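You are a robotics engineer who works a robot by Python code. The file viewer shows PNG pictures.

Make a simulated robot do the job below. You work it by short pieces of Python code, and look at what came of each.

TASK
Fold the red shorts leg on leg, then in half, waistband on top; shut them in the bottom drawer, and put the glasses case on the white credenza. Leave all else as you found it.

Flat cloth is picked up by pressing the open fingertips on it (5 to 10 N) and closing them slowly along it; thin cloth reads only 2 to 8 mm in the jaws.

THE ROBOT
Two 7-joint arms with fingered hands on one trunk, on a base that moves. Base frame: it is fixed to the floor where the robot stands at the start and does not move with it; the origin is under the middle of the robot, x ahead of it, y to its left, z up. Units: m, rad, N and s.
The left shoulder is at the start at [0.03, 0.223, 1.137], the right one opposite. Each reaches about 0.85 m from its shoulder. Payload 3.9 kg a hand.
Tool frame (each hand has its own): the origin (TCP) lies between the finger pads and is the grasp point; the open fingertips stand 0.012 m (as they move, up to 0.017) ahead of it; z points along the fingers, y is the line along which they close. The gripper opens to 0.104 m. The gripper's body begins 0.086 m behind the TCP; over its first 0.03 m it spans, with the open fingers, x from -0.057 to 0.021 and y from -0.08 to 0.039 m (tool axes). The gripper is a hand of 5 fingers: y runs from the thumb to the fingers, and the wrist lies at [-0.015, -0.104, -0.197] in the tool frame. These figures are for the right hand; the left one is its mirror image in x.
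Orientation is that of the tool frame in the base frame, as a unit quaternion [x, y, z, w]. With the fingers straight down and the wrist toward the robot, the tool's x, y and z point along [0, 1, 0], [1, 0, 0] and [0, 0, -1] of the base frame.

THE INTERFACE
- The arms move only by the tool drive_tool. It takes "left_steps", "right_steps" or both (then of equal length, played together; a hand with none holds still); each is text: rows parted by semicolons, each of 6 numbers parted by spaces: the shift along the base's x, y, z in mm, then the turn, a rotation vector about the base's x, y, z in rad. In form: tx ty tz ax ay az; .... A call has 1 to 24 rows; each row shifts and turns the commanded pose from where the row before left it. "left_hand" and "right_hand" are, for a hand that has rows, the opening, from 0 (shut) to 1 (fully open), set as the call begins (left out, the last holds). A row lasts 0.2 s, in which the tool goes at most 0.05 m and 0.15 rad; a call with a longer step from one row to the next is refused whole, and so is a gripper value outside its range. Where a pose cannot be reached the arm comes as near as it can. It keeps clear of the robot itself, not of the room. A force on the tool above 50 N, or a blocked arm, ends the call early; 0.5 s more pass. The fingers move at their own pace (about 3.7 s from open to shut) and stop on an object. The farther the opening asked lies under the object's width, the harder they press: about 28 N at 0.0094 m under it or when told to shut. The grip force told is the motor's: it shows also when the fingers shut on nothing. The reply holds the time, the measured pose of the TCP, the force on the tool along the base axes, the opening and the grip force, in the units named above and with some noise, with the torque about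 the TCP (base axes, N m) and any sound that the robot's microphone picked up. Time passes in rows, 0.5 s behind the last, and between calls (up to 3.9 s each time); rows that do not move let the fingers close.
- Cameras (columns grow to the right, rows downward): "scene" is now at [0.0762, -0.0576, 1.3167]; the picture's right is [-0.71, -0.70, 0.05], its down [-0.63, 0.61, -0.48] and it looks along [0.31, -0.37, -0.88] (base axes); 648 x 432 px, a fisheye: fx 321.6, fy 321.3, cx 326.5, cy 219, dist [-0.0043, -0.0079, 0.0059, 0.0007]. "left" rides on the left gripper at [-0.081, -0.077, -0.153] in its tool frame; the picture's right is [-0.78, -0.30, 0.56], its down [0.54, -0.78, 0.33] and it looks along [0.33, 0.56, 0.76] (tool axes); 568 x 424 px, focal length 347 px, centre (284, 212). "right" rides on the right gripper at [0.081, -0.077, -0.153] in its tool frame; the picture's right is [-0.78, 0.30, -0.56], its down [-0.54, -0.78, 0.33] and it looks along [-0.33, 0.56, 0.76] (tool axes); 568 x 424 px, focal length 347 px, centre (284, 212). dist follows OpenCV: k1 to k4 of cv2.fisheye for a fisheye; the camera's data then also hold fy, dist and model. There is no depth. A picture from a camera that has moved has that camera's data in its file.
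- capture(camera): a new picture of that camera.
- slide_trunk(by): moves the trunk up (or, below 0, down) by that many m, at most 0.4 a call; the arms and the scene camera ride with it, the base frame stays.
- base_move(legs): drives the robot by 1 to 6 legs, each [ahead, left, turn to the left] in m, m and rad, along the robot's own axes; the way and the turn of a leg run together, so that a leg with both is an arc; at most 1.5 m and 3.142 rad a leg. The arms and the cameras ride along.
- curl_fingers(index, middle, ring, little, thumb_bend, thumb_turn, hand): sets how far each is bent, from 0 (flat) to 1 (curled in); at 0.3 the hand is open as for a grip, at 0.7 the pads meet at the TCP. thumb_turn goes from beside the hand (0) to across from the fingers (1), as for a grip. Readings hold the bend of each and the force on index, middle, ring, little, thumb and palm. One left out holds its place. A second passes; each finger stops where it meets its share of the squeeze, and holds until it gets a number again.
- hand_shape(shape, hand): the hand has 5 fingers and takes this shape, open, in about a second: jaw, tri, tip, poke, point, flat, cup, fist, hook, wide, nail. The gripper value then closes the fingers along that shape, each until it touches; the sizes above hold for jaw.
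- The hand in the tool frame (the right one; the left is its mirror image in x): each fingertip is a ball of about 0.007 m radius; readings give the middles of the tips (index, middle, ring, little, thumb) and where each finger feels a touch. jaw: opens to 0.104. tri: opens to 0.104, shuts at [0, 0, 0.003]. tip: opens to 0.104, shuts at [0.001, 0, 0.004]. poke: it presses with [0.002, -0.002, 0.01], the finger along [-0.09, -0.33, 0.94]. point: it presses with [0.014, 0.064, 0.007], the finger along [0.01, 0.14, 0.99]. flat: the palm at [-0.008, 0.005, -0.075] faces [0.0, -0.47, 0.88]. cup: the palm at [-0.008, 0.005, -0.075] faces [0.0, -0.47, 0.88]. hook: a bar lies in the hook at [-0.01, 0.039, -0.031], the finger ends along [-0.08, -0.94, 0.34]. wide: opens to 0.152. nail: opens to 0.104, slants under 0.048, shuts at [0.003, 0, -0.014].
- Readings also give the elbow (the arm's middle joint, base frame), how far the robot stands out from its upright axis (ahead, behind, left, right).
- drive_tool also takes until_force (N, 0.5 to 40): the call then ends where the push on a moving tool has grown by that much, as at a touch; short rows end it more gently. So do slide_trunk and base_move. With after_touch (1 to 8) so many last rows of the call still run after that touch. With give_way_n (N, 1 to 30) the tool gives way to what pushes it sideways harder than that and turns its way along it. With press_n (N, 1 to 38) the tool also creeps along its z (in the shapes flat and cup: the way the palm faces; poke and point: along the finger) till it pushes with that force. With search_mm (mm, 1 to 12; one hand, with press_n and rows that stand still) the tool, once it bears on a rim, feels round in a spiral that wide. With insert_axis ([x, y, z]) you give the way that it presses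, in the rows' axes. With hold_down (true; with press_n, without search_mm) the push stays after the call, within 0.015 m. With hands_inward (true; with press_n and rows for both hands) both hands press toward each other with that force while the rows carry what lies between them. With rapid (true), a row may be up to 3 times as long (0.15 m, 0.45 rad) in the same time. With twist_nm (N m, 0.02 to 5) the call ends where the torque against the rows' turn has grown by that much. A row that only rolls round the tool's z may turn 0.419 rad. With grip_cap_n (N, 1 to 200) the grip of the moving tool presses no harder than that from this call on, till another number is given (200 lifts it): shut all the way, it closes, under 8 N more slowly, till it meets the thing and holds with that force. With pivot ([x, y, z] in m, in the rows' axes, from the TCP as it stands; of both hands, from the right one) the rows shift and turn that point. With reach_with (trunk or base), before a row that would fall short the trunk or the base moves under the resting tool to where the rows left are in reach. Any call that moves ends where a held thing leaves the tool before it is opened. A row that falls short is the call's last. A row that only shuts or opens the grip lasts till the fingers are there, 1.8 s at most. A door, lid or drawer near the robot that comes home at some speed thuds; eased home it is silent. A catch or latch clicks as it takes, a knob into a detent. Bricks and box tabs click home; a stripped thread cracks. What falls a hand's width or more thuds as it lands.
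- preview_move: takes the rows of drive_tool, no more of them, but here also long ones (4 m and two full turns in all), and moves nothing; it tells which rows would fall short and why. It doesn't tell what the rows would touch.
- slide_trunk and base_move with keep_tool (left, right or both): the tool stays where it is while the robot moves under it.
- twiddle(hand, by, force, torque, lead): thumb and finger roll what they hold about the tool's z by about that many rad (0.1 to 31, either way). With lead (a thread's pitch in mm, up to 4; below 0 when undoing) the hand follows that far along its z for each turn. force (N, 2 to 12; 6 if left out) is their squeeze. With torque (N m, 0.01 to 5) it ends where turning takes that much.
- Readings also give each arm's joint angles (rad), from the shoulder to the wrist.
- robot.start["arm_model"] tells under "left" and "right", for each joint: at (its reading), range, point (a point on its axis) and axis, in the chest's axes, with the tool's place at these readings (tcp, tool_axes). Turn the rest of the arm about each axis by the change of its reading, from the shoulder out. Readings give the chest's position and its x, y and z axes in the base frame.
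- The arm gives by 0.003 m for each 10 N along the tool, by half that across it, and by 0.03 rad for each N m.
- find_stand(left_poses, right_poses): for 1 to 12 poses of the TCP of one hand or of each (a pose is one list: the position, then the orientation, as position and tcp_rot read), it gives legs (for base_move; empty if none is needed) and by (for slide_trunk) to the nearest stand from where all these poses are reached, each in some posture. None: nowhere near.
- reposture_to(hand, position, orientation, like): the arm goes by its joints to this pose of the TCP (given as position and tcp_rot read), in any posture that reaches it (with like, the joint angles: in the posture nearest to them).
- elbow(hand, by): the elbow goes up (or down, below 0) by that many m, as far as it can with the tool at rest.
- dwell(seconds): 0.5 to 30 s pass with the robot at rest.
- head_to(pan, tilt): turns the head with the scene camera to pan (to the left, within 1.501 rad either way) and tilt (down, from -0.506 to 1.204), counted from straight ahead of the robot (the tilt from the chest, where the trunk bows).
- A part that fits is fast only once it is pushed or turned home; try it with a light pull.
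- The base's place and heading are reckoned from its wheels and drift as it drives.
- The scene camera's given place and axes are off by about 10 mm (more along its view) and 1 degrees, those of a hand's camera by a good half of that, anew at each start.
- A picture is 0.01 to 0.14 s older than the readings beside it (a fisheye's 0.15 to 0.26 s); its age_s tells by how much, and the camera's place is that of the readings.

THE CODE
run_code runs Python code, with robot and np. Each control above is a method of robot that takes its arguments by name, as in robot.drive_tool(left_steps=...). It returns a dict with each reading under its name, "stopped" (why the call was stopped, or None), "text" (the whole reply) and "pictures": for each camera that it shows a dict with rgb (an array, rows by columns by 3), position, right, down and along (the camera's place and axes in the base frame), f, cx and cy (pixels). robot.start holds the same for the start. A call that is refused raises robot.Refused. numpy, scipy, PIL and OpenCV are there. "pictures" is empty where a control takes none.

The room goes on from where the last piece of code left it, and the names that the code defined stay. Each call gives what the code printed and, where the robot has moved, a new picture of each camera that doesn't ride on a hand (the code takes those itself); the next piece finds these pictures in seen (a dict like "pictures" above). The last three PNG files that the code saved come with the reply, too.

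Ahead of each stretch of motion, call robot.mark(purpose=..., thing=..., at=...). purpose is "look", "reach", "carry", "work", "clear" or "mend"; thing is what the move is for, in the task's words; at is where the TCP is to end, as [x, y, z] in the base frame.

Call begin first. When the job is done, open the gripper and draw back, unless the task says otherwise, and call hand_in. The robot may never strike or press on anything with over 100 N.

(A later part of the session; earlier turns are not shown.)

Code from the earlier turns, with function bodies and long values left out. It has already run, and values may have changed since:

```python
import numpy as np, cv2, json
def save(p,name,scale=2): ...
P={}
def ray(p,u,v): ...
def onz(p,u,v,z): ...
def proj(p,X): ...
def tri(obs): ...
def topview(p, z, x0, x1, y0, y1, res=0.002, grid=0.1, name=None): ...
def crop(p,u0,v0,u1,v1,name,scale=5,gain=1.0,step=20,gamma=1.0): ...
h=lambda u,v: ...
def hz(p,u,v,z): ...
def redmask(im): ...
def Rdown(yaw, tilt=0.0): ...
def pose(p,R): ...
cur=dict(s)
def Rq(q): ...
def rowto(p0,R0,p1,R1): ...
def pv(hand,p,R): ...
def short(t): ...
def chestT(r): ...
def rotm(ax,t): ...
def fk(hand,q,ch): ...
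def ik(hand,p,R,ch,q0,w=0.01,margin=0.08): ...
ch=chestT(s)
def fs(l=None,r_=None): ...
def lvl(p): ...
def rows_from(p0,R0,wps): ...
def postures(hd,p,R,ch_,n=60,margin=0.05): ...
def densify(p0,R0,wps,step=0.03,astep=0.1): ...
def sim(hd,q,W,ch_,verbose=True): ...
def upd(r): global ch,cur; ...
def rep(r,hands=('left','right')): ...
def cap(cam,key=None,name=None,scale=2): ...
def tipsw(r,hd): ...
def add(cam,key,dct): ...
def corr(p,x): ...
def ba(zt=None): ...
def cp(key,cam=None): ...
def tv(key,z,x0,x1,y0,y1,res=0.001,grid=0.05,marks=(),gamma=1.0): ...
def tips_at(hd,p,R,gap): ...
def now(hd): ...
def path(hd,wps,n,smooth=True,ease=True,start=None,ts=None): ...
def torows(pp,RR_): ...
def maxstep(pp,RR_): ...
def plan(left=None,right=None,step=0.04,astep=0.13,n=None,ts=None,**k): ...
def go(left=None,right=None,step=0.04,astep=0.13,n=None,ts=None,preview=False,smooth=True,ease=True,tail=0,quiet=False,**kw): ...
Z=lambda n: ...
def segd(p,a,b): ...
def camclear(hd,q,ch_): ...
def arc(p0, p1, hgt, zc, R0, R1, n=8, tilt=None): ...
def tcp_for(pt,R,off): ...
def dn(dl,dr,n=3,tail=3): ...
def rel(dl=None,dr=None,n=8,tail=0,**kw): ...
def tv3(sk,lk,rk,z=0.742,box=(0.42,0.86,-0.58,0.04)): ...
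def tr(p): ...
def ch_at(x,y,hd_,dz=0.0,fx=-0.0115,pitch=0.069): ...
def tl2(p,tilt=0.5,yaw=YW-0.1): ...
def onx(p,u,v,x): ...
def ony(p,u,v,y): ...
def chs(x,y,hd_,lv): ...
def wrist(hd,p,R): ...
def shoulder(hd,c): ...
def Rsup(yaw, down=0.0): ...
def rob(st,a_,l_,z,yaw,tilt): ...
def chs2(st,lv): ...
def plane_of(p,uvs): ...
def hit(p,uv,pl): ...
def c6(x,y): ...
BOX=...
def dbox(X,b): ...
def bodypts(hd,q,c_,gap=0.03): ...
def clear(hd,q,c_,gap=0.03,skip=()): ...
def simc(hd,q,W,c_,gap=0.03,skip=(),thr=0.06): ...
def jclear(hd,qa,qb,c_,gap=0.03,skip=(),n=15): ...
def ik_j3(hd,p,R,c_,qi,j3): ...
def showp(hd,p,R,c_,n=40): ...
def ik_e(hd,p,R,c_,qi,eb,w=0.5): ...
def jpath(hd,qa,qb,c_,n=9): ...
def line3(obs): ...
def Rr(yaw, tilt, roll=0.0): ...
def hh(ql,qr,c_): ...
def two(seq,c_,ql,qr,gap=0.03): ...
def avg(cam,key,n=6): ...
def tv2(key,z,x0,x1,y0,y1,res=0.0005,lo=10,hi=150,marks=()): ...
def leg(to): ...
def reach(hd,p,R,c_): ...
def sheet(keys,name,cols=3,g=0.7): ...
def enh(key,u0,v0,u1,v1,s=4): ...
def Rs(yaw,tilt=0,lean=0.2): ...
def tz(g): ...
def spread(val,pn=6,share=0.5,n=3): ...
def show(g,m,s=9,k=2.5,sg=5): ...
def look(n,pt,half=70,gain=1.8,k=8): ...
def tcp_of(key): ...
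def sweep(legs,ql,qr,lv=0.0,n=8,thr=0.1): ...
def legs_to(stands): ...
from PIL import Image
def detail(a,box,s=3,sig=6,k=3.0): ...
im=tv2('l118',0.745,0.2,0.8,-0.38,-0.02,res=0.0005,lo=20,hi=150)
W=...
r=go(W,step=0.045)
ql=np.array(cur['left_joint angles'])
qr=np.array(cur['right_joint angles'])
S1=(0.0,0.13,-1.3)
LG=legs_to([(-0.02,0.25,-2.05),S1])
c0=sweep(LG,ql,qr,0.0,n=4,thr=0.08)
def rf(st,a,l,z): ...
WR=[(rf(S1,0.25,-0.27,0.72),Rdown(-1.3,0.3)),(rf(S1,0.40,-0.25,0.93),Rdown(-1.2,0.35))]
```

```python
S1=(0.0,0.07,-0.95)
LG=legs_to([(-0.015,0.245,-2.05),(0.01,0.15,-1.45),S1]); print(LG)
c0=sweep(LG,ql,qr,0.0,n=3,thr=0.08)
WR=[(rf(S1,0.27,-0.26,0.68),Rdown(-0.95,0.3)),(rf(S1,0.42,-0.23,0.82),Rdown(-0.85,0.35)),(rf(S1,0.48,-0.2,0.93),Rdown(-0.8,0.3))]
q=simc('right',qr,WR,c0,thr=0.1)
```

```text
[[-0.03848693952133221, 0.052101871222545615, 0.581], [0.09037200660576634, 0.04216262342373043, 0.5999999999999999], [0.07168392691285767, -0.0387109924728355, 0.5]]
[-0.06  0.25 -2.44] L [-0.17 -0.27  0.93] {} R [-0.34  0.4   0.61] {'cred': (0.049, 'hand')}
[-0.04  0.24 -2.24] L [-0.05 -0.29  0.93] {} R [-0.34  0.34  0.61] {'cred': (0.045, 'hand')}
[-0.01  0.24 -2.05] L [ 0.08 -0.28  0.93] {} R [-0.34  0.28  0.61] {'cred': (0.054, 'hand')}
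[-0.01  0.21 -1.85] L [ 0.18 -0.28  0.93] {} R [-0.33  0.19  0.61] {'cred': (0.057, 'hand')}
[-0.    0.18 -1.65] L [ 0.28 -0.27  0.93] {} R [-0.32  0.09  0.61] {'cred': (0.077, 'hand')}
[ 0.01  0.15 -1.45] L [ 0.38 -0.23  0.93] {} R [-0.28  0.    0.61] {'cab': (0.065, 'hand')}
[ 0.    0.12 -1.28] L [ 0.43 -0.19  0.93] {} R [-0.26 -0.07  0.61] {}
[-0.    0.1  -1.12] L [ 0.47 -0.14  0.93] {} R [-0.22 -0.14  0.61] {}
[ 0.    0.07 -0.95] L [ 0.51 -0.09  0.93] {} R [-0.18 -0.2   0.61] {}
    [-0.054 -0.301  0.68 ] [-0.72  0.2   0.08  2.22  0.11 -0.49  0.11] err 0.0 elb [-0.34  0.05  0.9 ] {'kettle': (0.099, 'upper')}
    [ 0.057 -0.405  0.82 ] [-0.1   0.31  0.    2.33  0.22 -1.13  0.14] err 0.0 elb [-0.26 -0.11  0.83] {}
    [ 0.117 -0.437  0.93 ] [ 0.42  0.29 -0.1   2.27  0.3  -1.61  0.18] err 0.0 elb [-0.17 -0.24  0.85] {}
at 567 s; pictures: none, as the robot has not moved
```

```python
robot.mark(purpose='reach',thing='red shorts',at=[0.45,-0.35,0.93])
r=upd(robot.base_move(legs=LG)); rep(r,[])
if not r['stopped']:
    S1=tuple(cur['robot x, y, heading'])
    WR=[(rf(S1,0.27,-0.26,0.68),Rdown(-0.95,0.3)),(rf(S1,0.42,-0.23,0.82),Rdown(-0.85,0.35)),(rf(S1,0.48,-0.22,0.93),Rdown(-0.85,0.3))]
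    r=go(None,WR,step=0.045)
if not r['stopped']:
    r=upd(robot.base_move(legs=legs_to([(0.0,-0.01,-0.3)]))); rep(r)
    r=upd(robot.head_to(pan=-0.15,tilt=0.85))
```

```text
t 572.0 stopped None {'stops so far': '2, the hardest at 69 N'}
base [-0.001, 0.0763, -0.926] chest [-0.0069, 0.0858, 1.1376] trunk [-0.253, 0.139] out [0.45, 0.39, 0.62, 0.38]
t 575.5 stopped None {"right joints allow a turn about the tool's z of": [1.222, -4.014], 'stops so far': '2, the hardest at 69 N'}
right p [0.1125, -0.4395, 0.9299] q [0.926, 0.348, 0.052, 0.139] F [0.9, 0.7, -0.3] gap 0.0307 grip 0.0 ff [0.0, 0.1, 0.0, 0.0, 0.0, 0.0]
     j [0.41, 0.309, -0.073, 2.292, 0.267, -1.634, 0.22] elbow [-0.164, -0.24, 0.847]
base [-0.001, 0.0763, -0.926] chest [-0.0051, 0.0841, 1.1374] trunk [-0.253, 0.139] out [0.53, 0.39, 0.62, 0.38]
t 577.8 stopped None {'stops so far': '2, the hardest at 69 N'}
left p [0.4971, 0.1805, 0.93] q [0.807, 0.565, 0.098, 0.142] F [-0.3, 0.0, -0.2] gap 0.0 grip 2.5 ff [0.0, 0.0, 0.1, 0.0, 0.0, 0.0]
     j [0.387, 1.611, -0.569, 2.407, 0.461, -0.801, 1.257] elbow [0.2, 0.508, 1.143]
right p [0.3989, -0.3545, 0.9307] q [0.77, 0.621, 0.094, 0.116] F [0.3, 0.9, -0.4] gap 0.0307 grip 0.1 ff [0.0, 0.0, 0.1, 0.0, 0.0, 0.0]
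     j [0.412, 0.309, -0.073, 2.292, 0.267, -1.634, 0.22] elbow [0.058, -0.36, 0.847]
base [0.0015, -0.0113, -0.283] chest [-0.0078, -0.0037, 1.1375] trunk [-0.253, 0.139] out [0.53, 0.39, 0.62, 0.38]
at 579 s; pictures: scene
```

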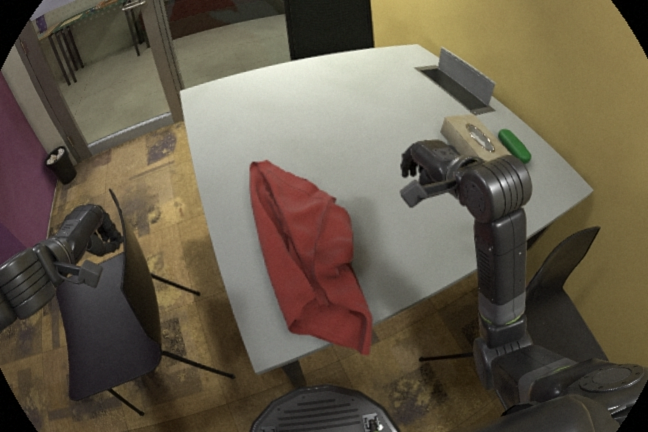

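```python
avg('scene','s121',16); avg('left','l121',10); avg('right','r121',10)
Image.fromarray(detail(np.asarray(P['s121']['rgb']),(230,145,400,370),5,3,4)).save('a.png')
Image.fromarray(detail(np.asarray(P['l121']['rgb']),(0,0,568,424),2,4,3)).save('b.png')
Image.fromarray(detail(np.asarray(P['r121']['rgb']),(0,0,568,424),2,4,3)).save('c.png')
```

```text
at 579 s; pictures: a.png, b.png, c.png
```

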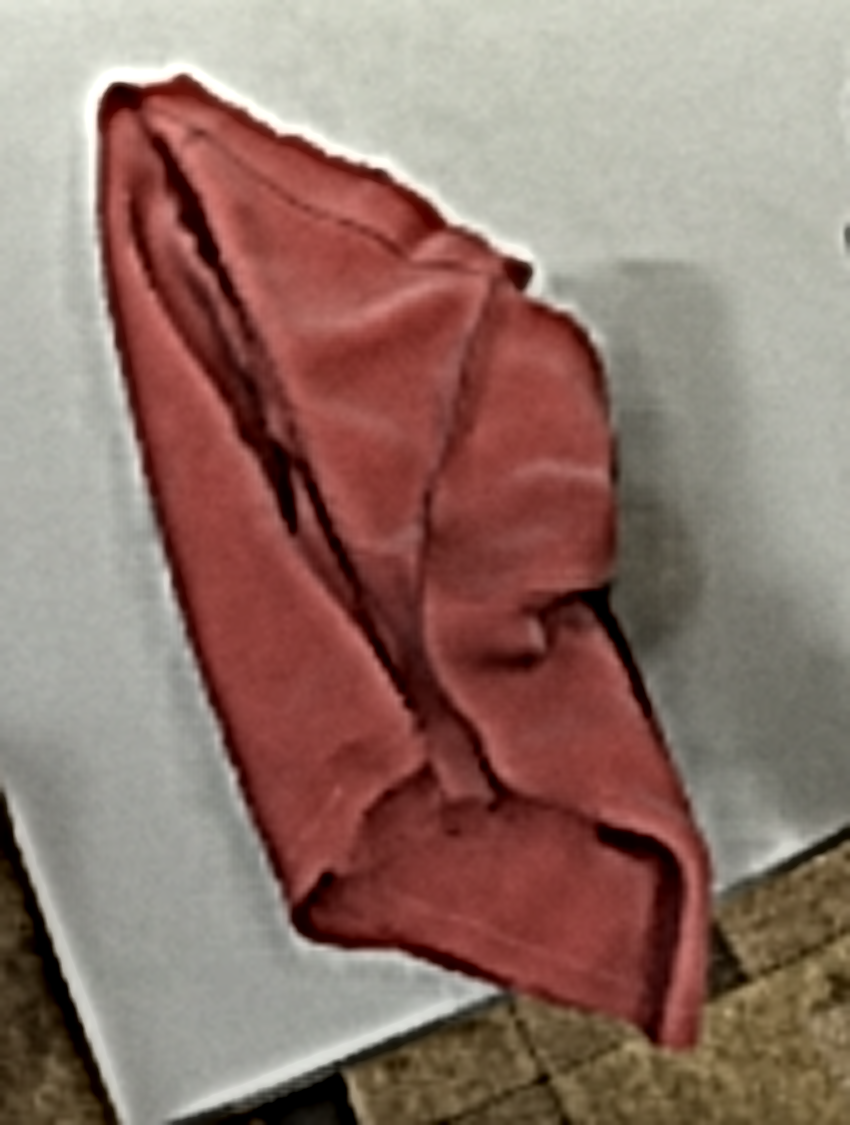

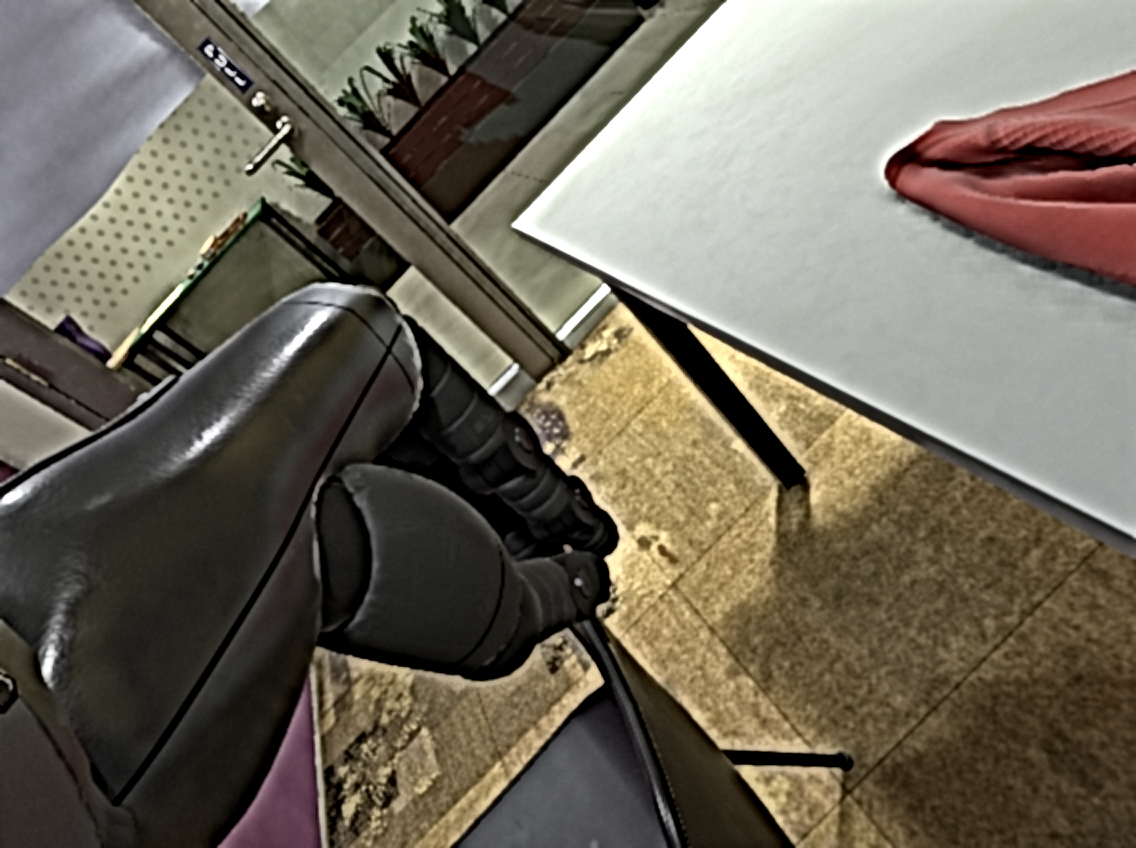

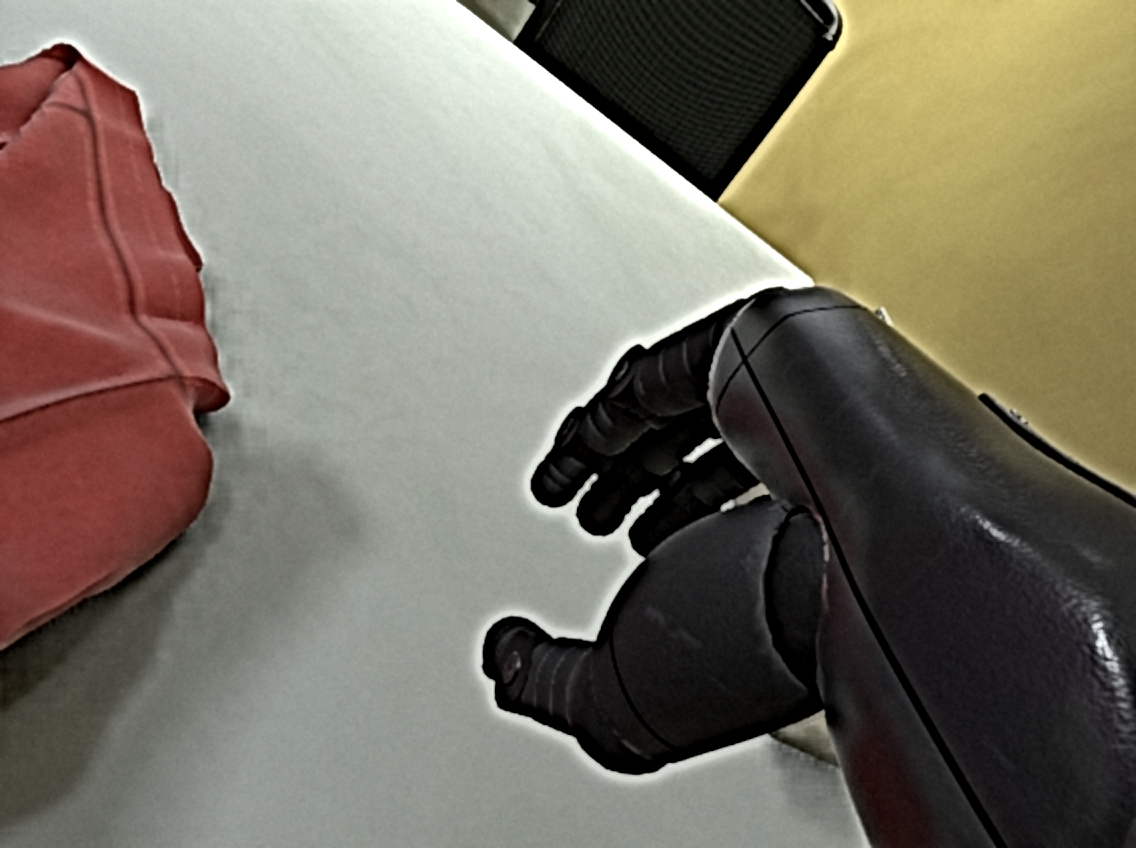

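```python
ims=[]
for k in ['a','b','c','d','e','s1','l2','r2','l3']:
    ims.append(k)
sheet(ims,'b.png',cols=3,g=0.8)
im=tv2('s121',0.742,0.17,0.83,-0.36,-0.02,res=0.0006,lo=10,hi=170)
im2=tv2('l118',0.742,0.17,0.83,-0.36,-0.02,res=0.0006,lo=20,hi=150)
im3=tv2('r121',0.742,0.17,0.83,-0.36,-0.02,res=0.0006,lo=20,hi=170)
Image.fromarray(np.hstack([im,im2,im3])).save('a.png')
```

```text
Traceback (most recent call last):
  File "code233", line 4, in <module>
    sheet(ims,'b.png',cols=3,g=0.8)
    ~~~~~^^^^^^^^^^^^^^^^^^^^^^^^^^
  File "code147", line 7, in sheet
    Image.fromarray(np.vstack([np.hstack(ims[i:i+cols]) for i in range(0,len(ims),cols)])).save(name)
                    ~~~~~~~~~^^^^^^^^^^^^^^^^^^^^^^^^^^^^^^^^^^^^^^^^^^^^^^^^^^^^^^^^^^^^
ValueError: all the input array dimensions except for the concatenation axis must match exactly, but along dimension 1, the array at index 0 has size 1944 and the array at index 2 has size 1704
at 579 s; pictures: none, as the robot has not moved
```

```python
o=[tv2(k,0.733,0.2,0.95,-0.7,0.05,res=0.0012,lo=10,hi=170) for k in['scene0','a','s1','l2','r2','l3']]
Image.fromarray(np.vstack([np.hstack(o[:3]),np.hstack(o[3:])])).save('b.png')
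im=tv2('s121',0.742,0.17,0.83,-0.36,-0.02,res=0.0006,lo=10,hi=170)
im2=tv2('l118',0.742,0.17,0.83,-0.36,-0.02,res=0.0006,lo=20,hi=150)
im3=tv2('r121',0.742,0.17,0.83,-0.36,-0.02,res=0.0006,lo=20,hi=170)
Image.fromarray(np.hstack([im,im2,im3])).save('a.png')
```

```text
at 579 s; pictures: b.png, a.png
```

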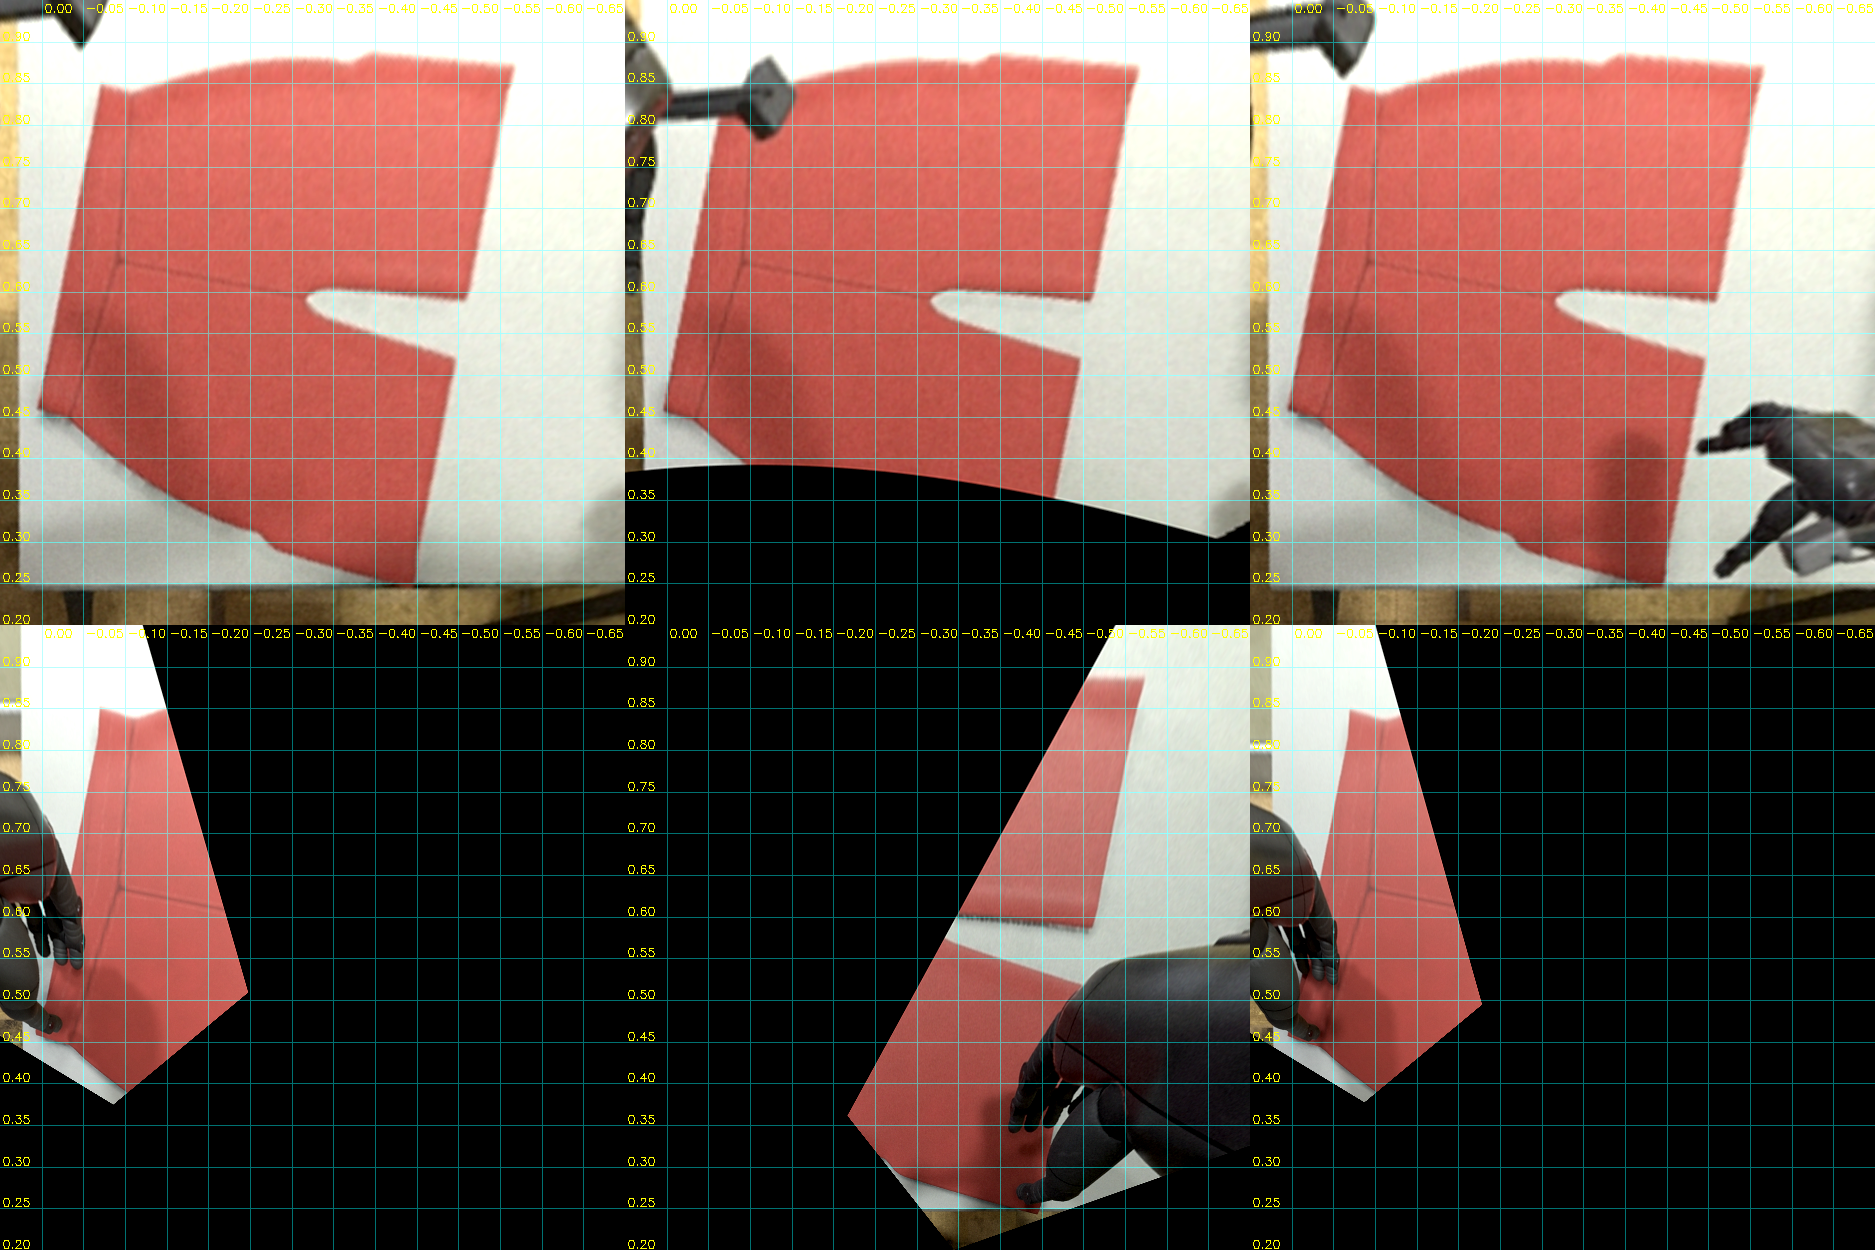

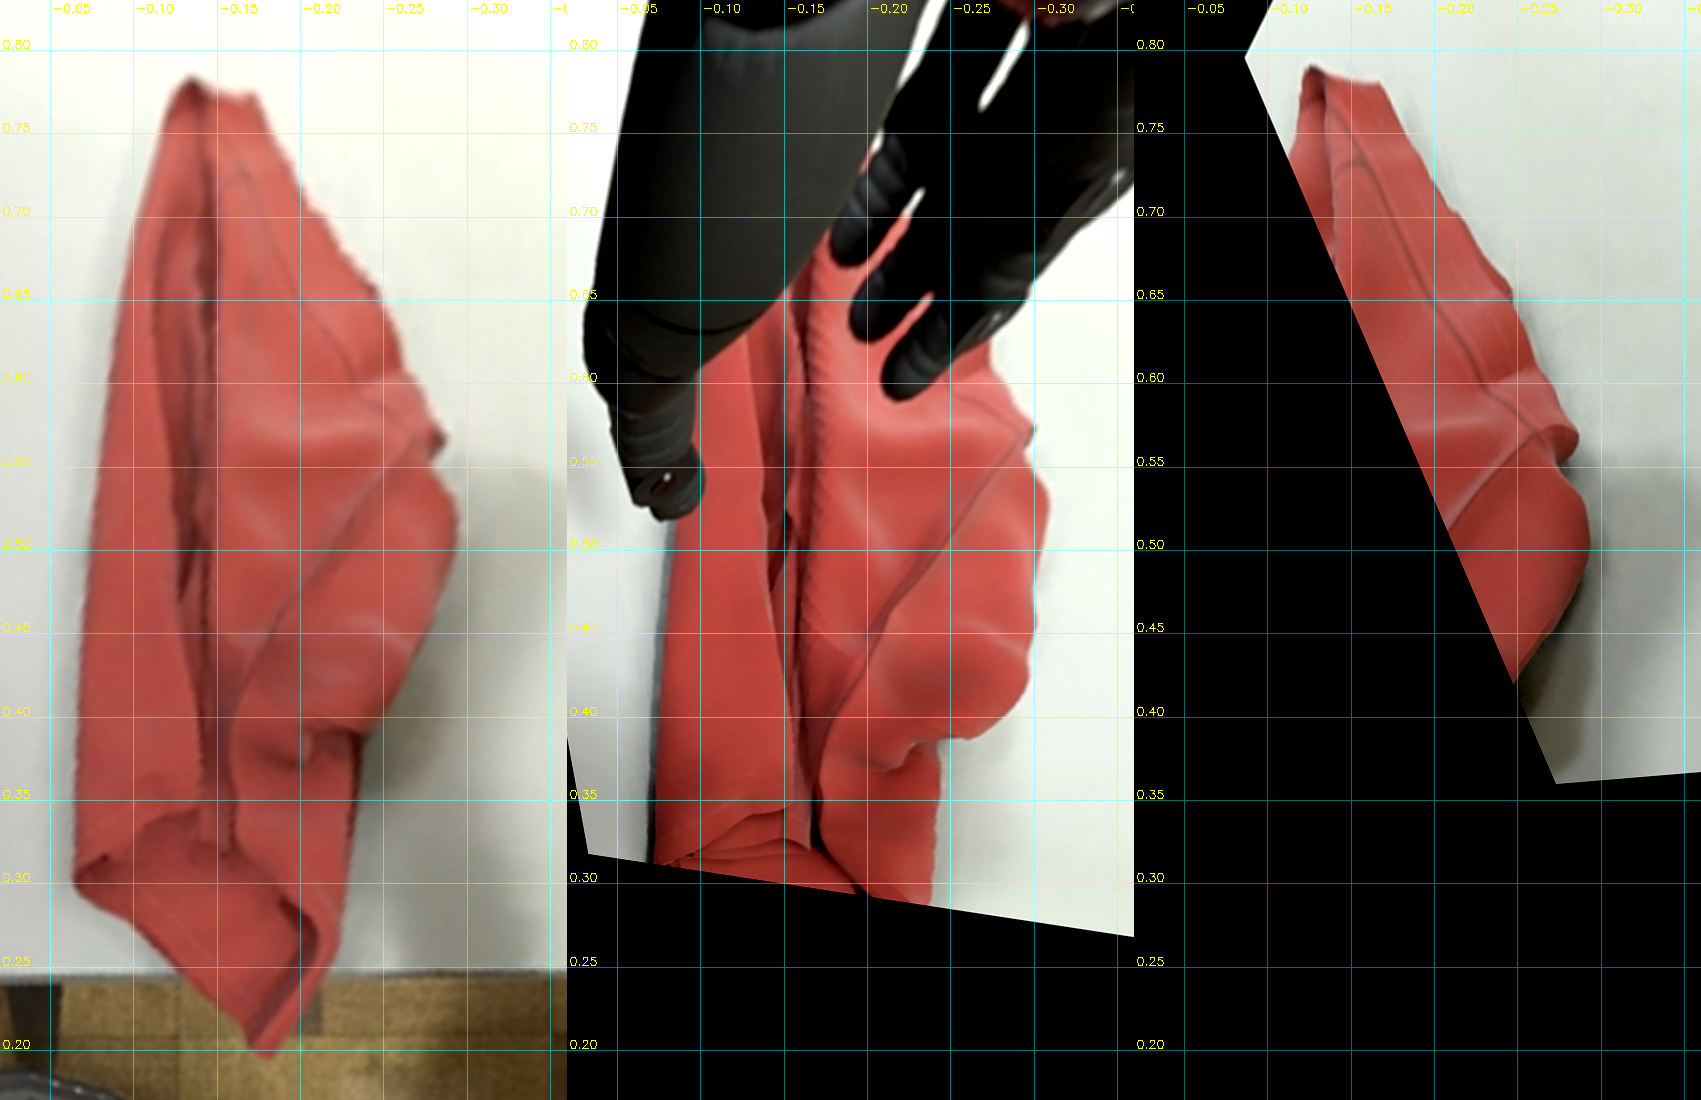

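```python
robot.mark(purpose='reach',thing='red shorts',at=[0.585,-0.265,0.81])
WR=[(np.array([0.52,-0.31,0.87]),Rdown(0.0,0.2)),(np.array([0.585,-0.275,0.815]),Rdown(0.2,0.1))]
q=simc('right',np.array(cur['right_joint angles']),WR,ch,thr=0.08)
r=go(None,WR,right_hand=0.4)
avg('right','r122',10); avg('scene','s122',8)
Image.fromarray(detail(np.asarray(P['r122']['rgb']),(0,60,400,424),3,5,3)).save('c.png')
Image.fromarray(tv2('r122',0.742,0.42,0.80,-0.36,-0.08,res=0.0004,lo=20,hi=170)).save('a.png')
```

```text
[ 0.52 -0.31  0.87] [ 0.62  0.19 -0.25  1.76  0.32 -1.39  0.06] err 0.0 elb [ 0.13 -0.34  0.87] {}
    [ 0.585 -0.275  0.815] [ 0.79  0.1  -0.33  1.31  0.44 -1.23 -0.16] err 0.0 elb [ 0.18 -0.32  0.9 ] {'table': (0.073, 'hand')}
t 581.5 stopped None {"right joints allow a turn about the tool's z of": [2.094, -1.222], 'stops so far': '2, the hardest at 69 N'}
right p [0.5855, -0.2757, 0.8137] q [0.633, 0.773, 0.039, 0.031] F [0.0, 0.9, -0.8] gap 0.0394 grip 0.1 ff [0.1, 0.0, 0.1, 0.0, 0.0, 0.1]
     j [0.843, 0.22, -0.527, 1.312, 0.56, -1.159, -0.024] elbow [0.178, -0.356, 0.917]
base [0.0014, -0.0113, -0.284] chest [-0.0068, -0.0042, 1.1379] trunk [-0.253, 0.139] out [0.7, 0.39, 0.62, 0.36]
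at 582 s; pictures: scene, c.png, a.png
```

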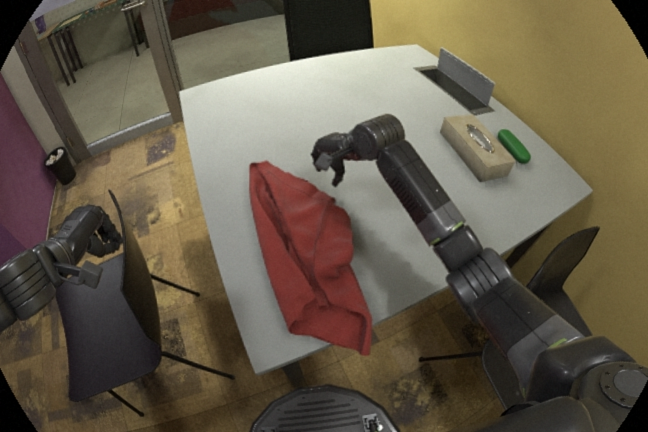

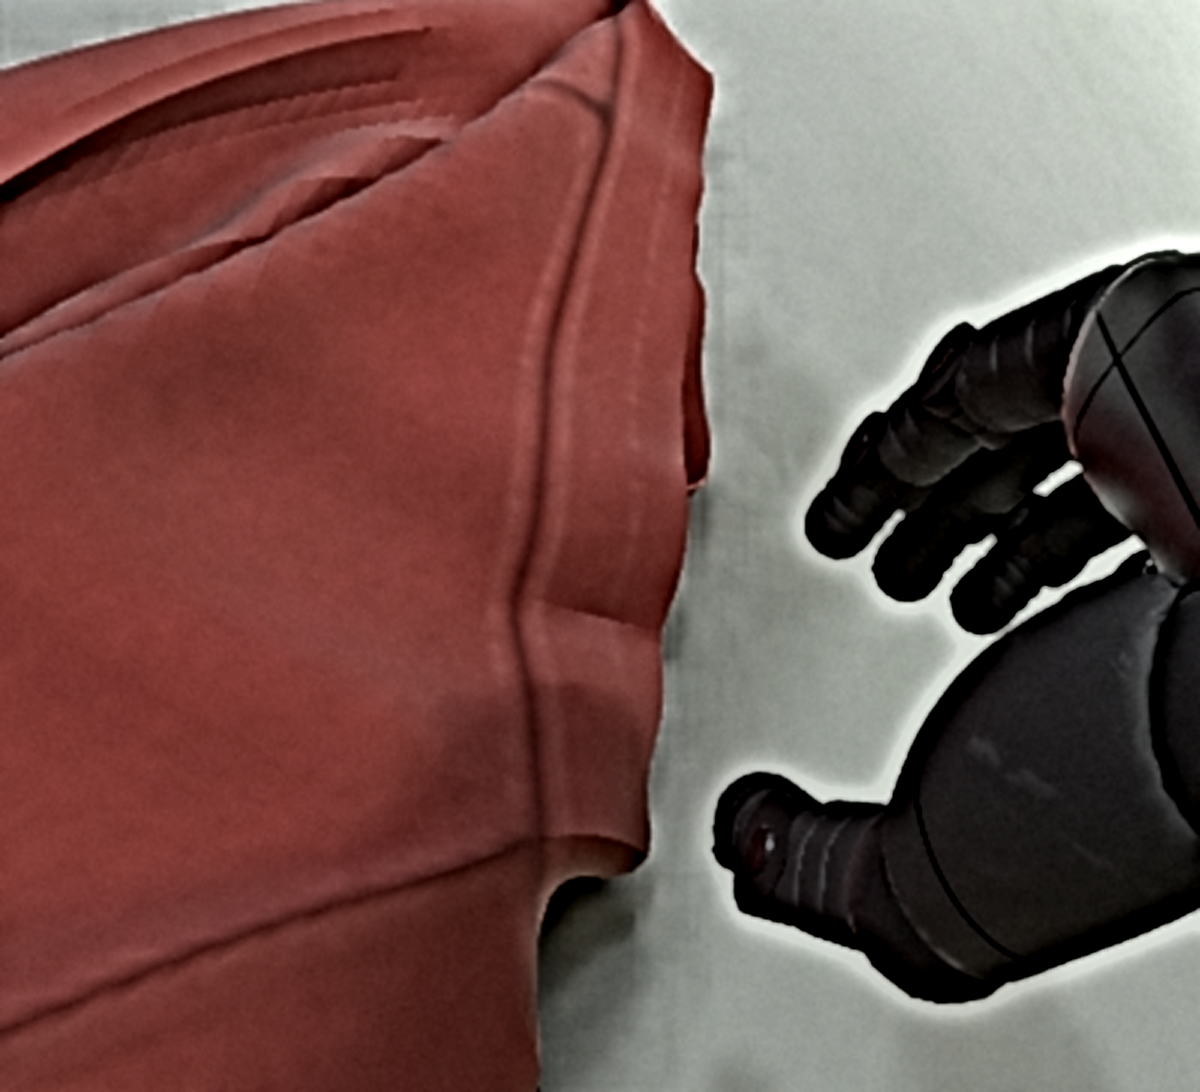

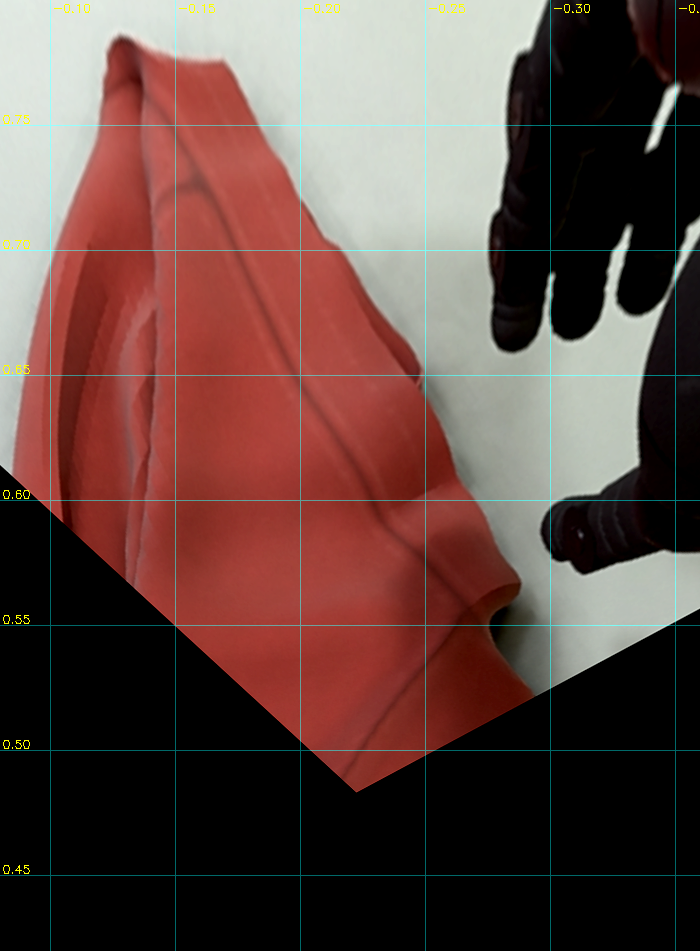

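```python
ks=[k for k in P if k[0] in 'lr' and k[1:].isdigit()]
print(ks)
sheet([k for k in ks if 4<=int(k[1:])<=12][:12],'a.png',cols=3,g=0.8)
sheet([k for k in ks if 13<=int(k[1:])<=24][:12],'b.png',cols=3,g=0.8)
```

```text
['r1', 'l2', 'r2', 'l3', 'r3', 'l4', 'r4', 'l5', 'r5', 'l6', 'r6', 'l7', 'r7', 'l8', 'r8', 'l9', 'r9', 'l10', 'r10', 'l11', 'r11', 'l12', 'r12', 'l13', 'r13', 'l14', 'r14', 'r15', 'l15', 'r16', 'r17', 'r19', 'l19', 'l20', 'l21', 'l22', 'l23', 'l24', 'l25', 'l26', 'l27', 'l28', 'r29', 'l31', 'l32', 'l33', 'l34', 'l35', 'l36', 'l37', 'l38', 'l39', 'l43', 'l44', 'l45', 'l46', 'l47', 'l48', 'l49', 'l50', 'l51', 'l52', 'l53', 'l54', 'l55', 'l56', 'l57', 'l58', 'l59', 'l60', 'l61', 'l62', 'l63', 'l64', 'l65', 'l66', 'l67', 'l68', 'l69', 'l70', 'l71', 'l72', 'l73', 'l74', 'l75', 'l76', 'l77', 'l78', 'l79', 'l80', 'l81', 'l82', 'r82', 'l83', 'l84', 'l85', 'l86', 'l87', 'l88', 'l89', 'l90', 'l91', 'l92', 'l93', 'l94', 'l95', 'l96', 'l97', 'l98', 'l99', 'l100', 'l101', 'l102', 'l103', 'l104', 'l105', 'l106', 'l107', 'l108', 'l109', 'l110', 'l111', 'l112', 'l114', 'l115', 'l116', 'l117', 'r117', 'l118', 'l119', 'l120', 'l121', 'r121', 'r122']
at 582 s; pictures: a.png, b.png
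```

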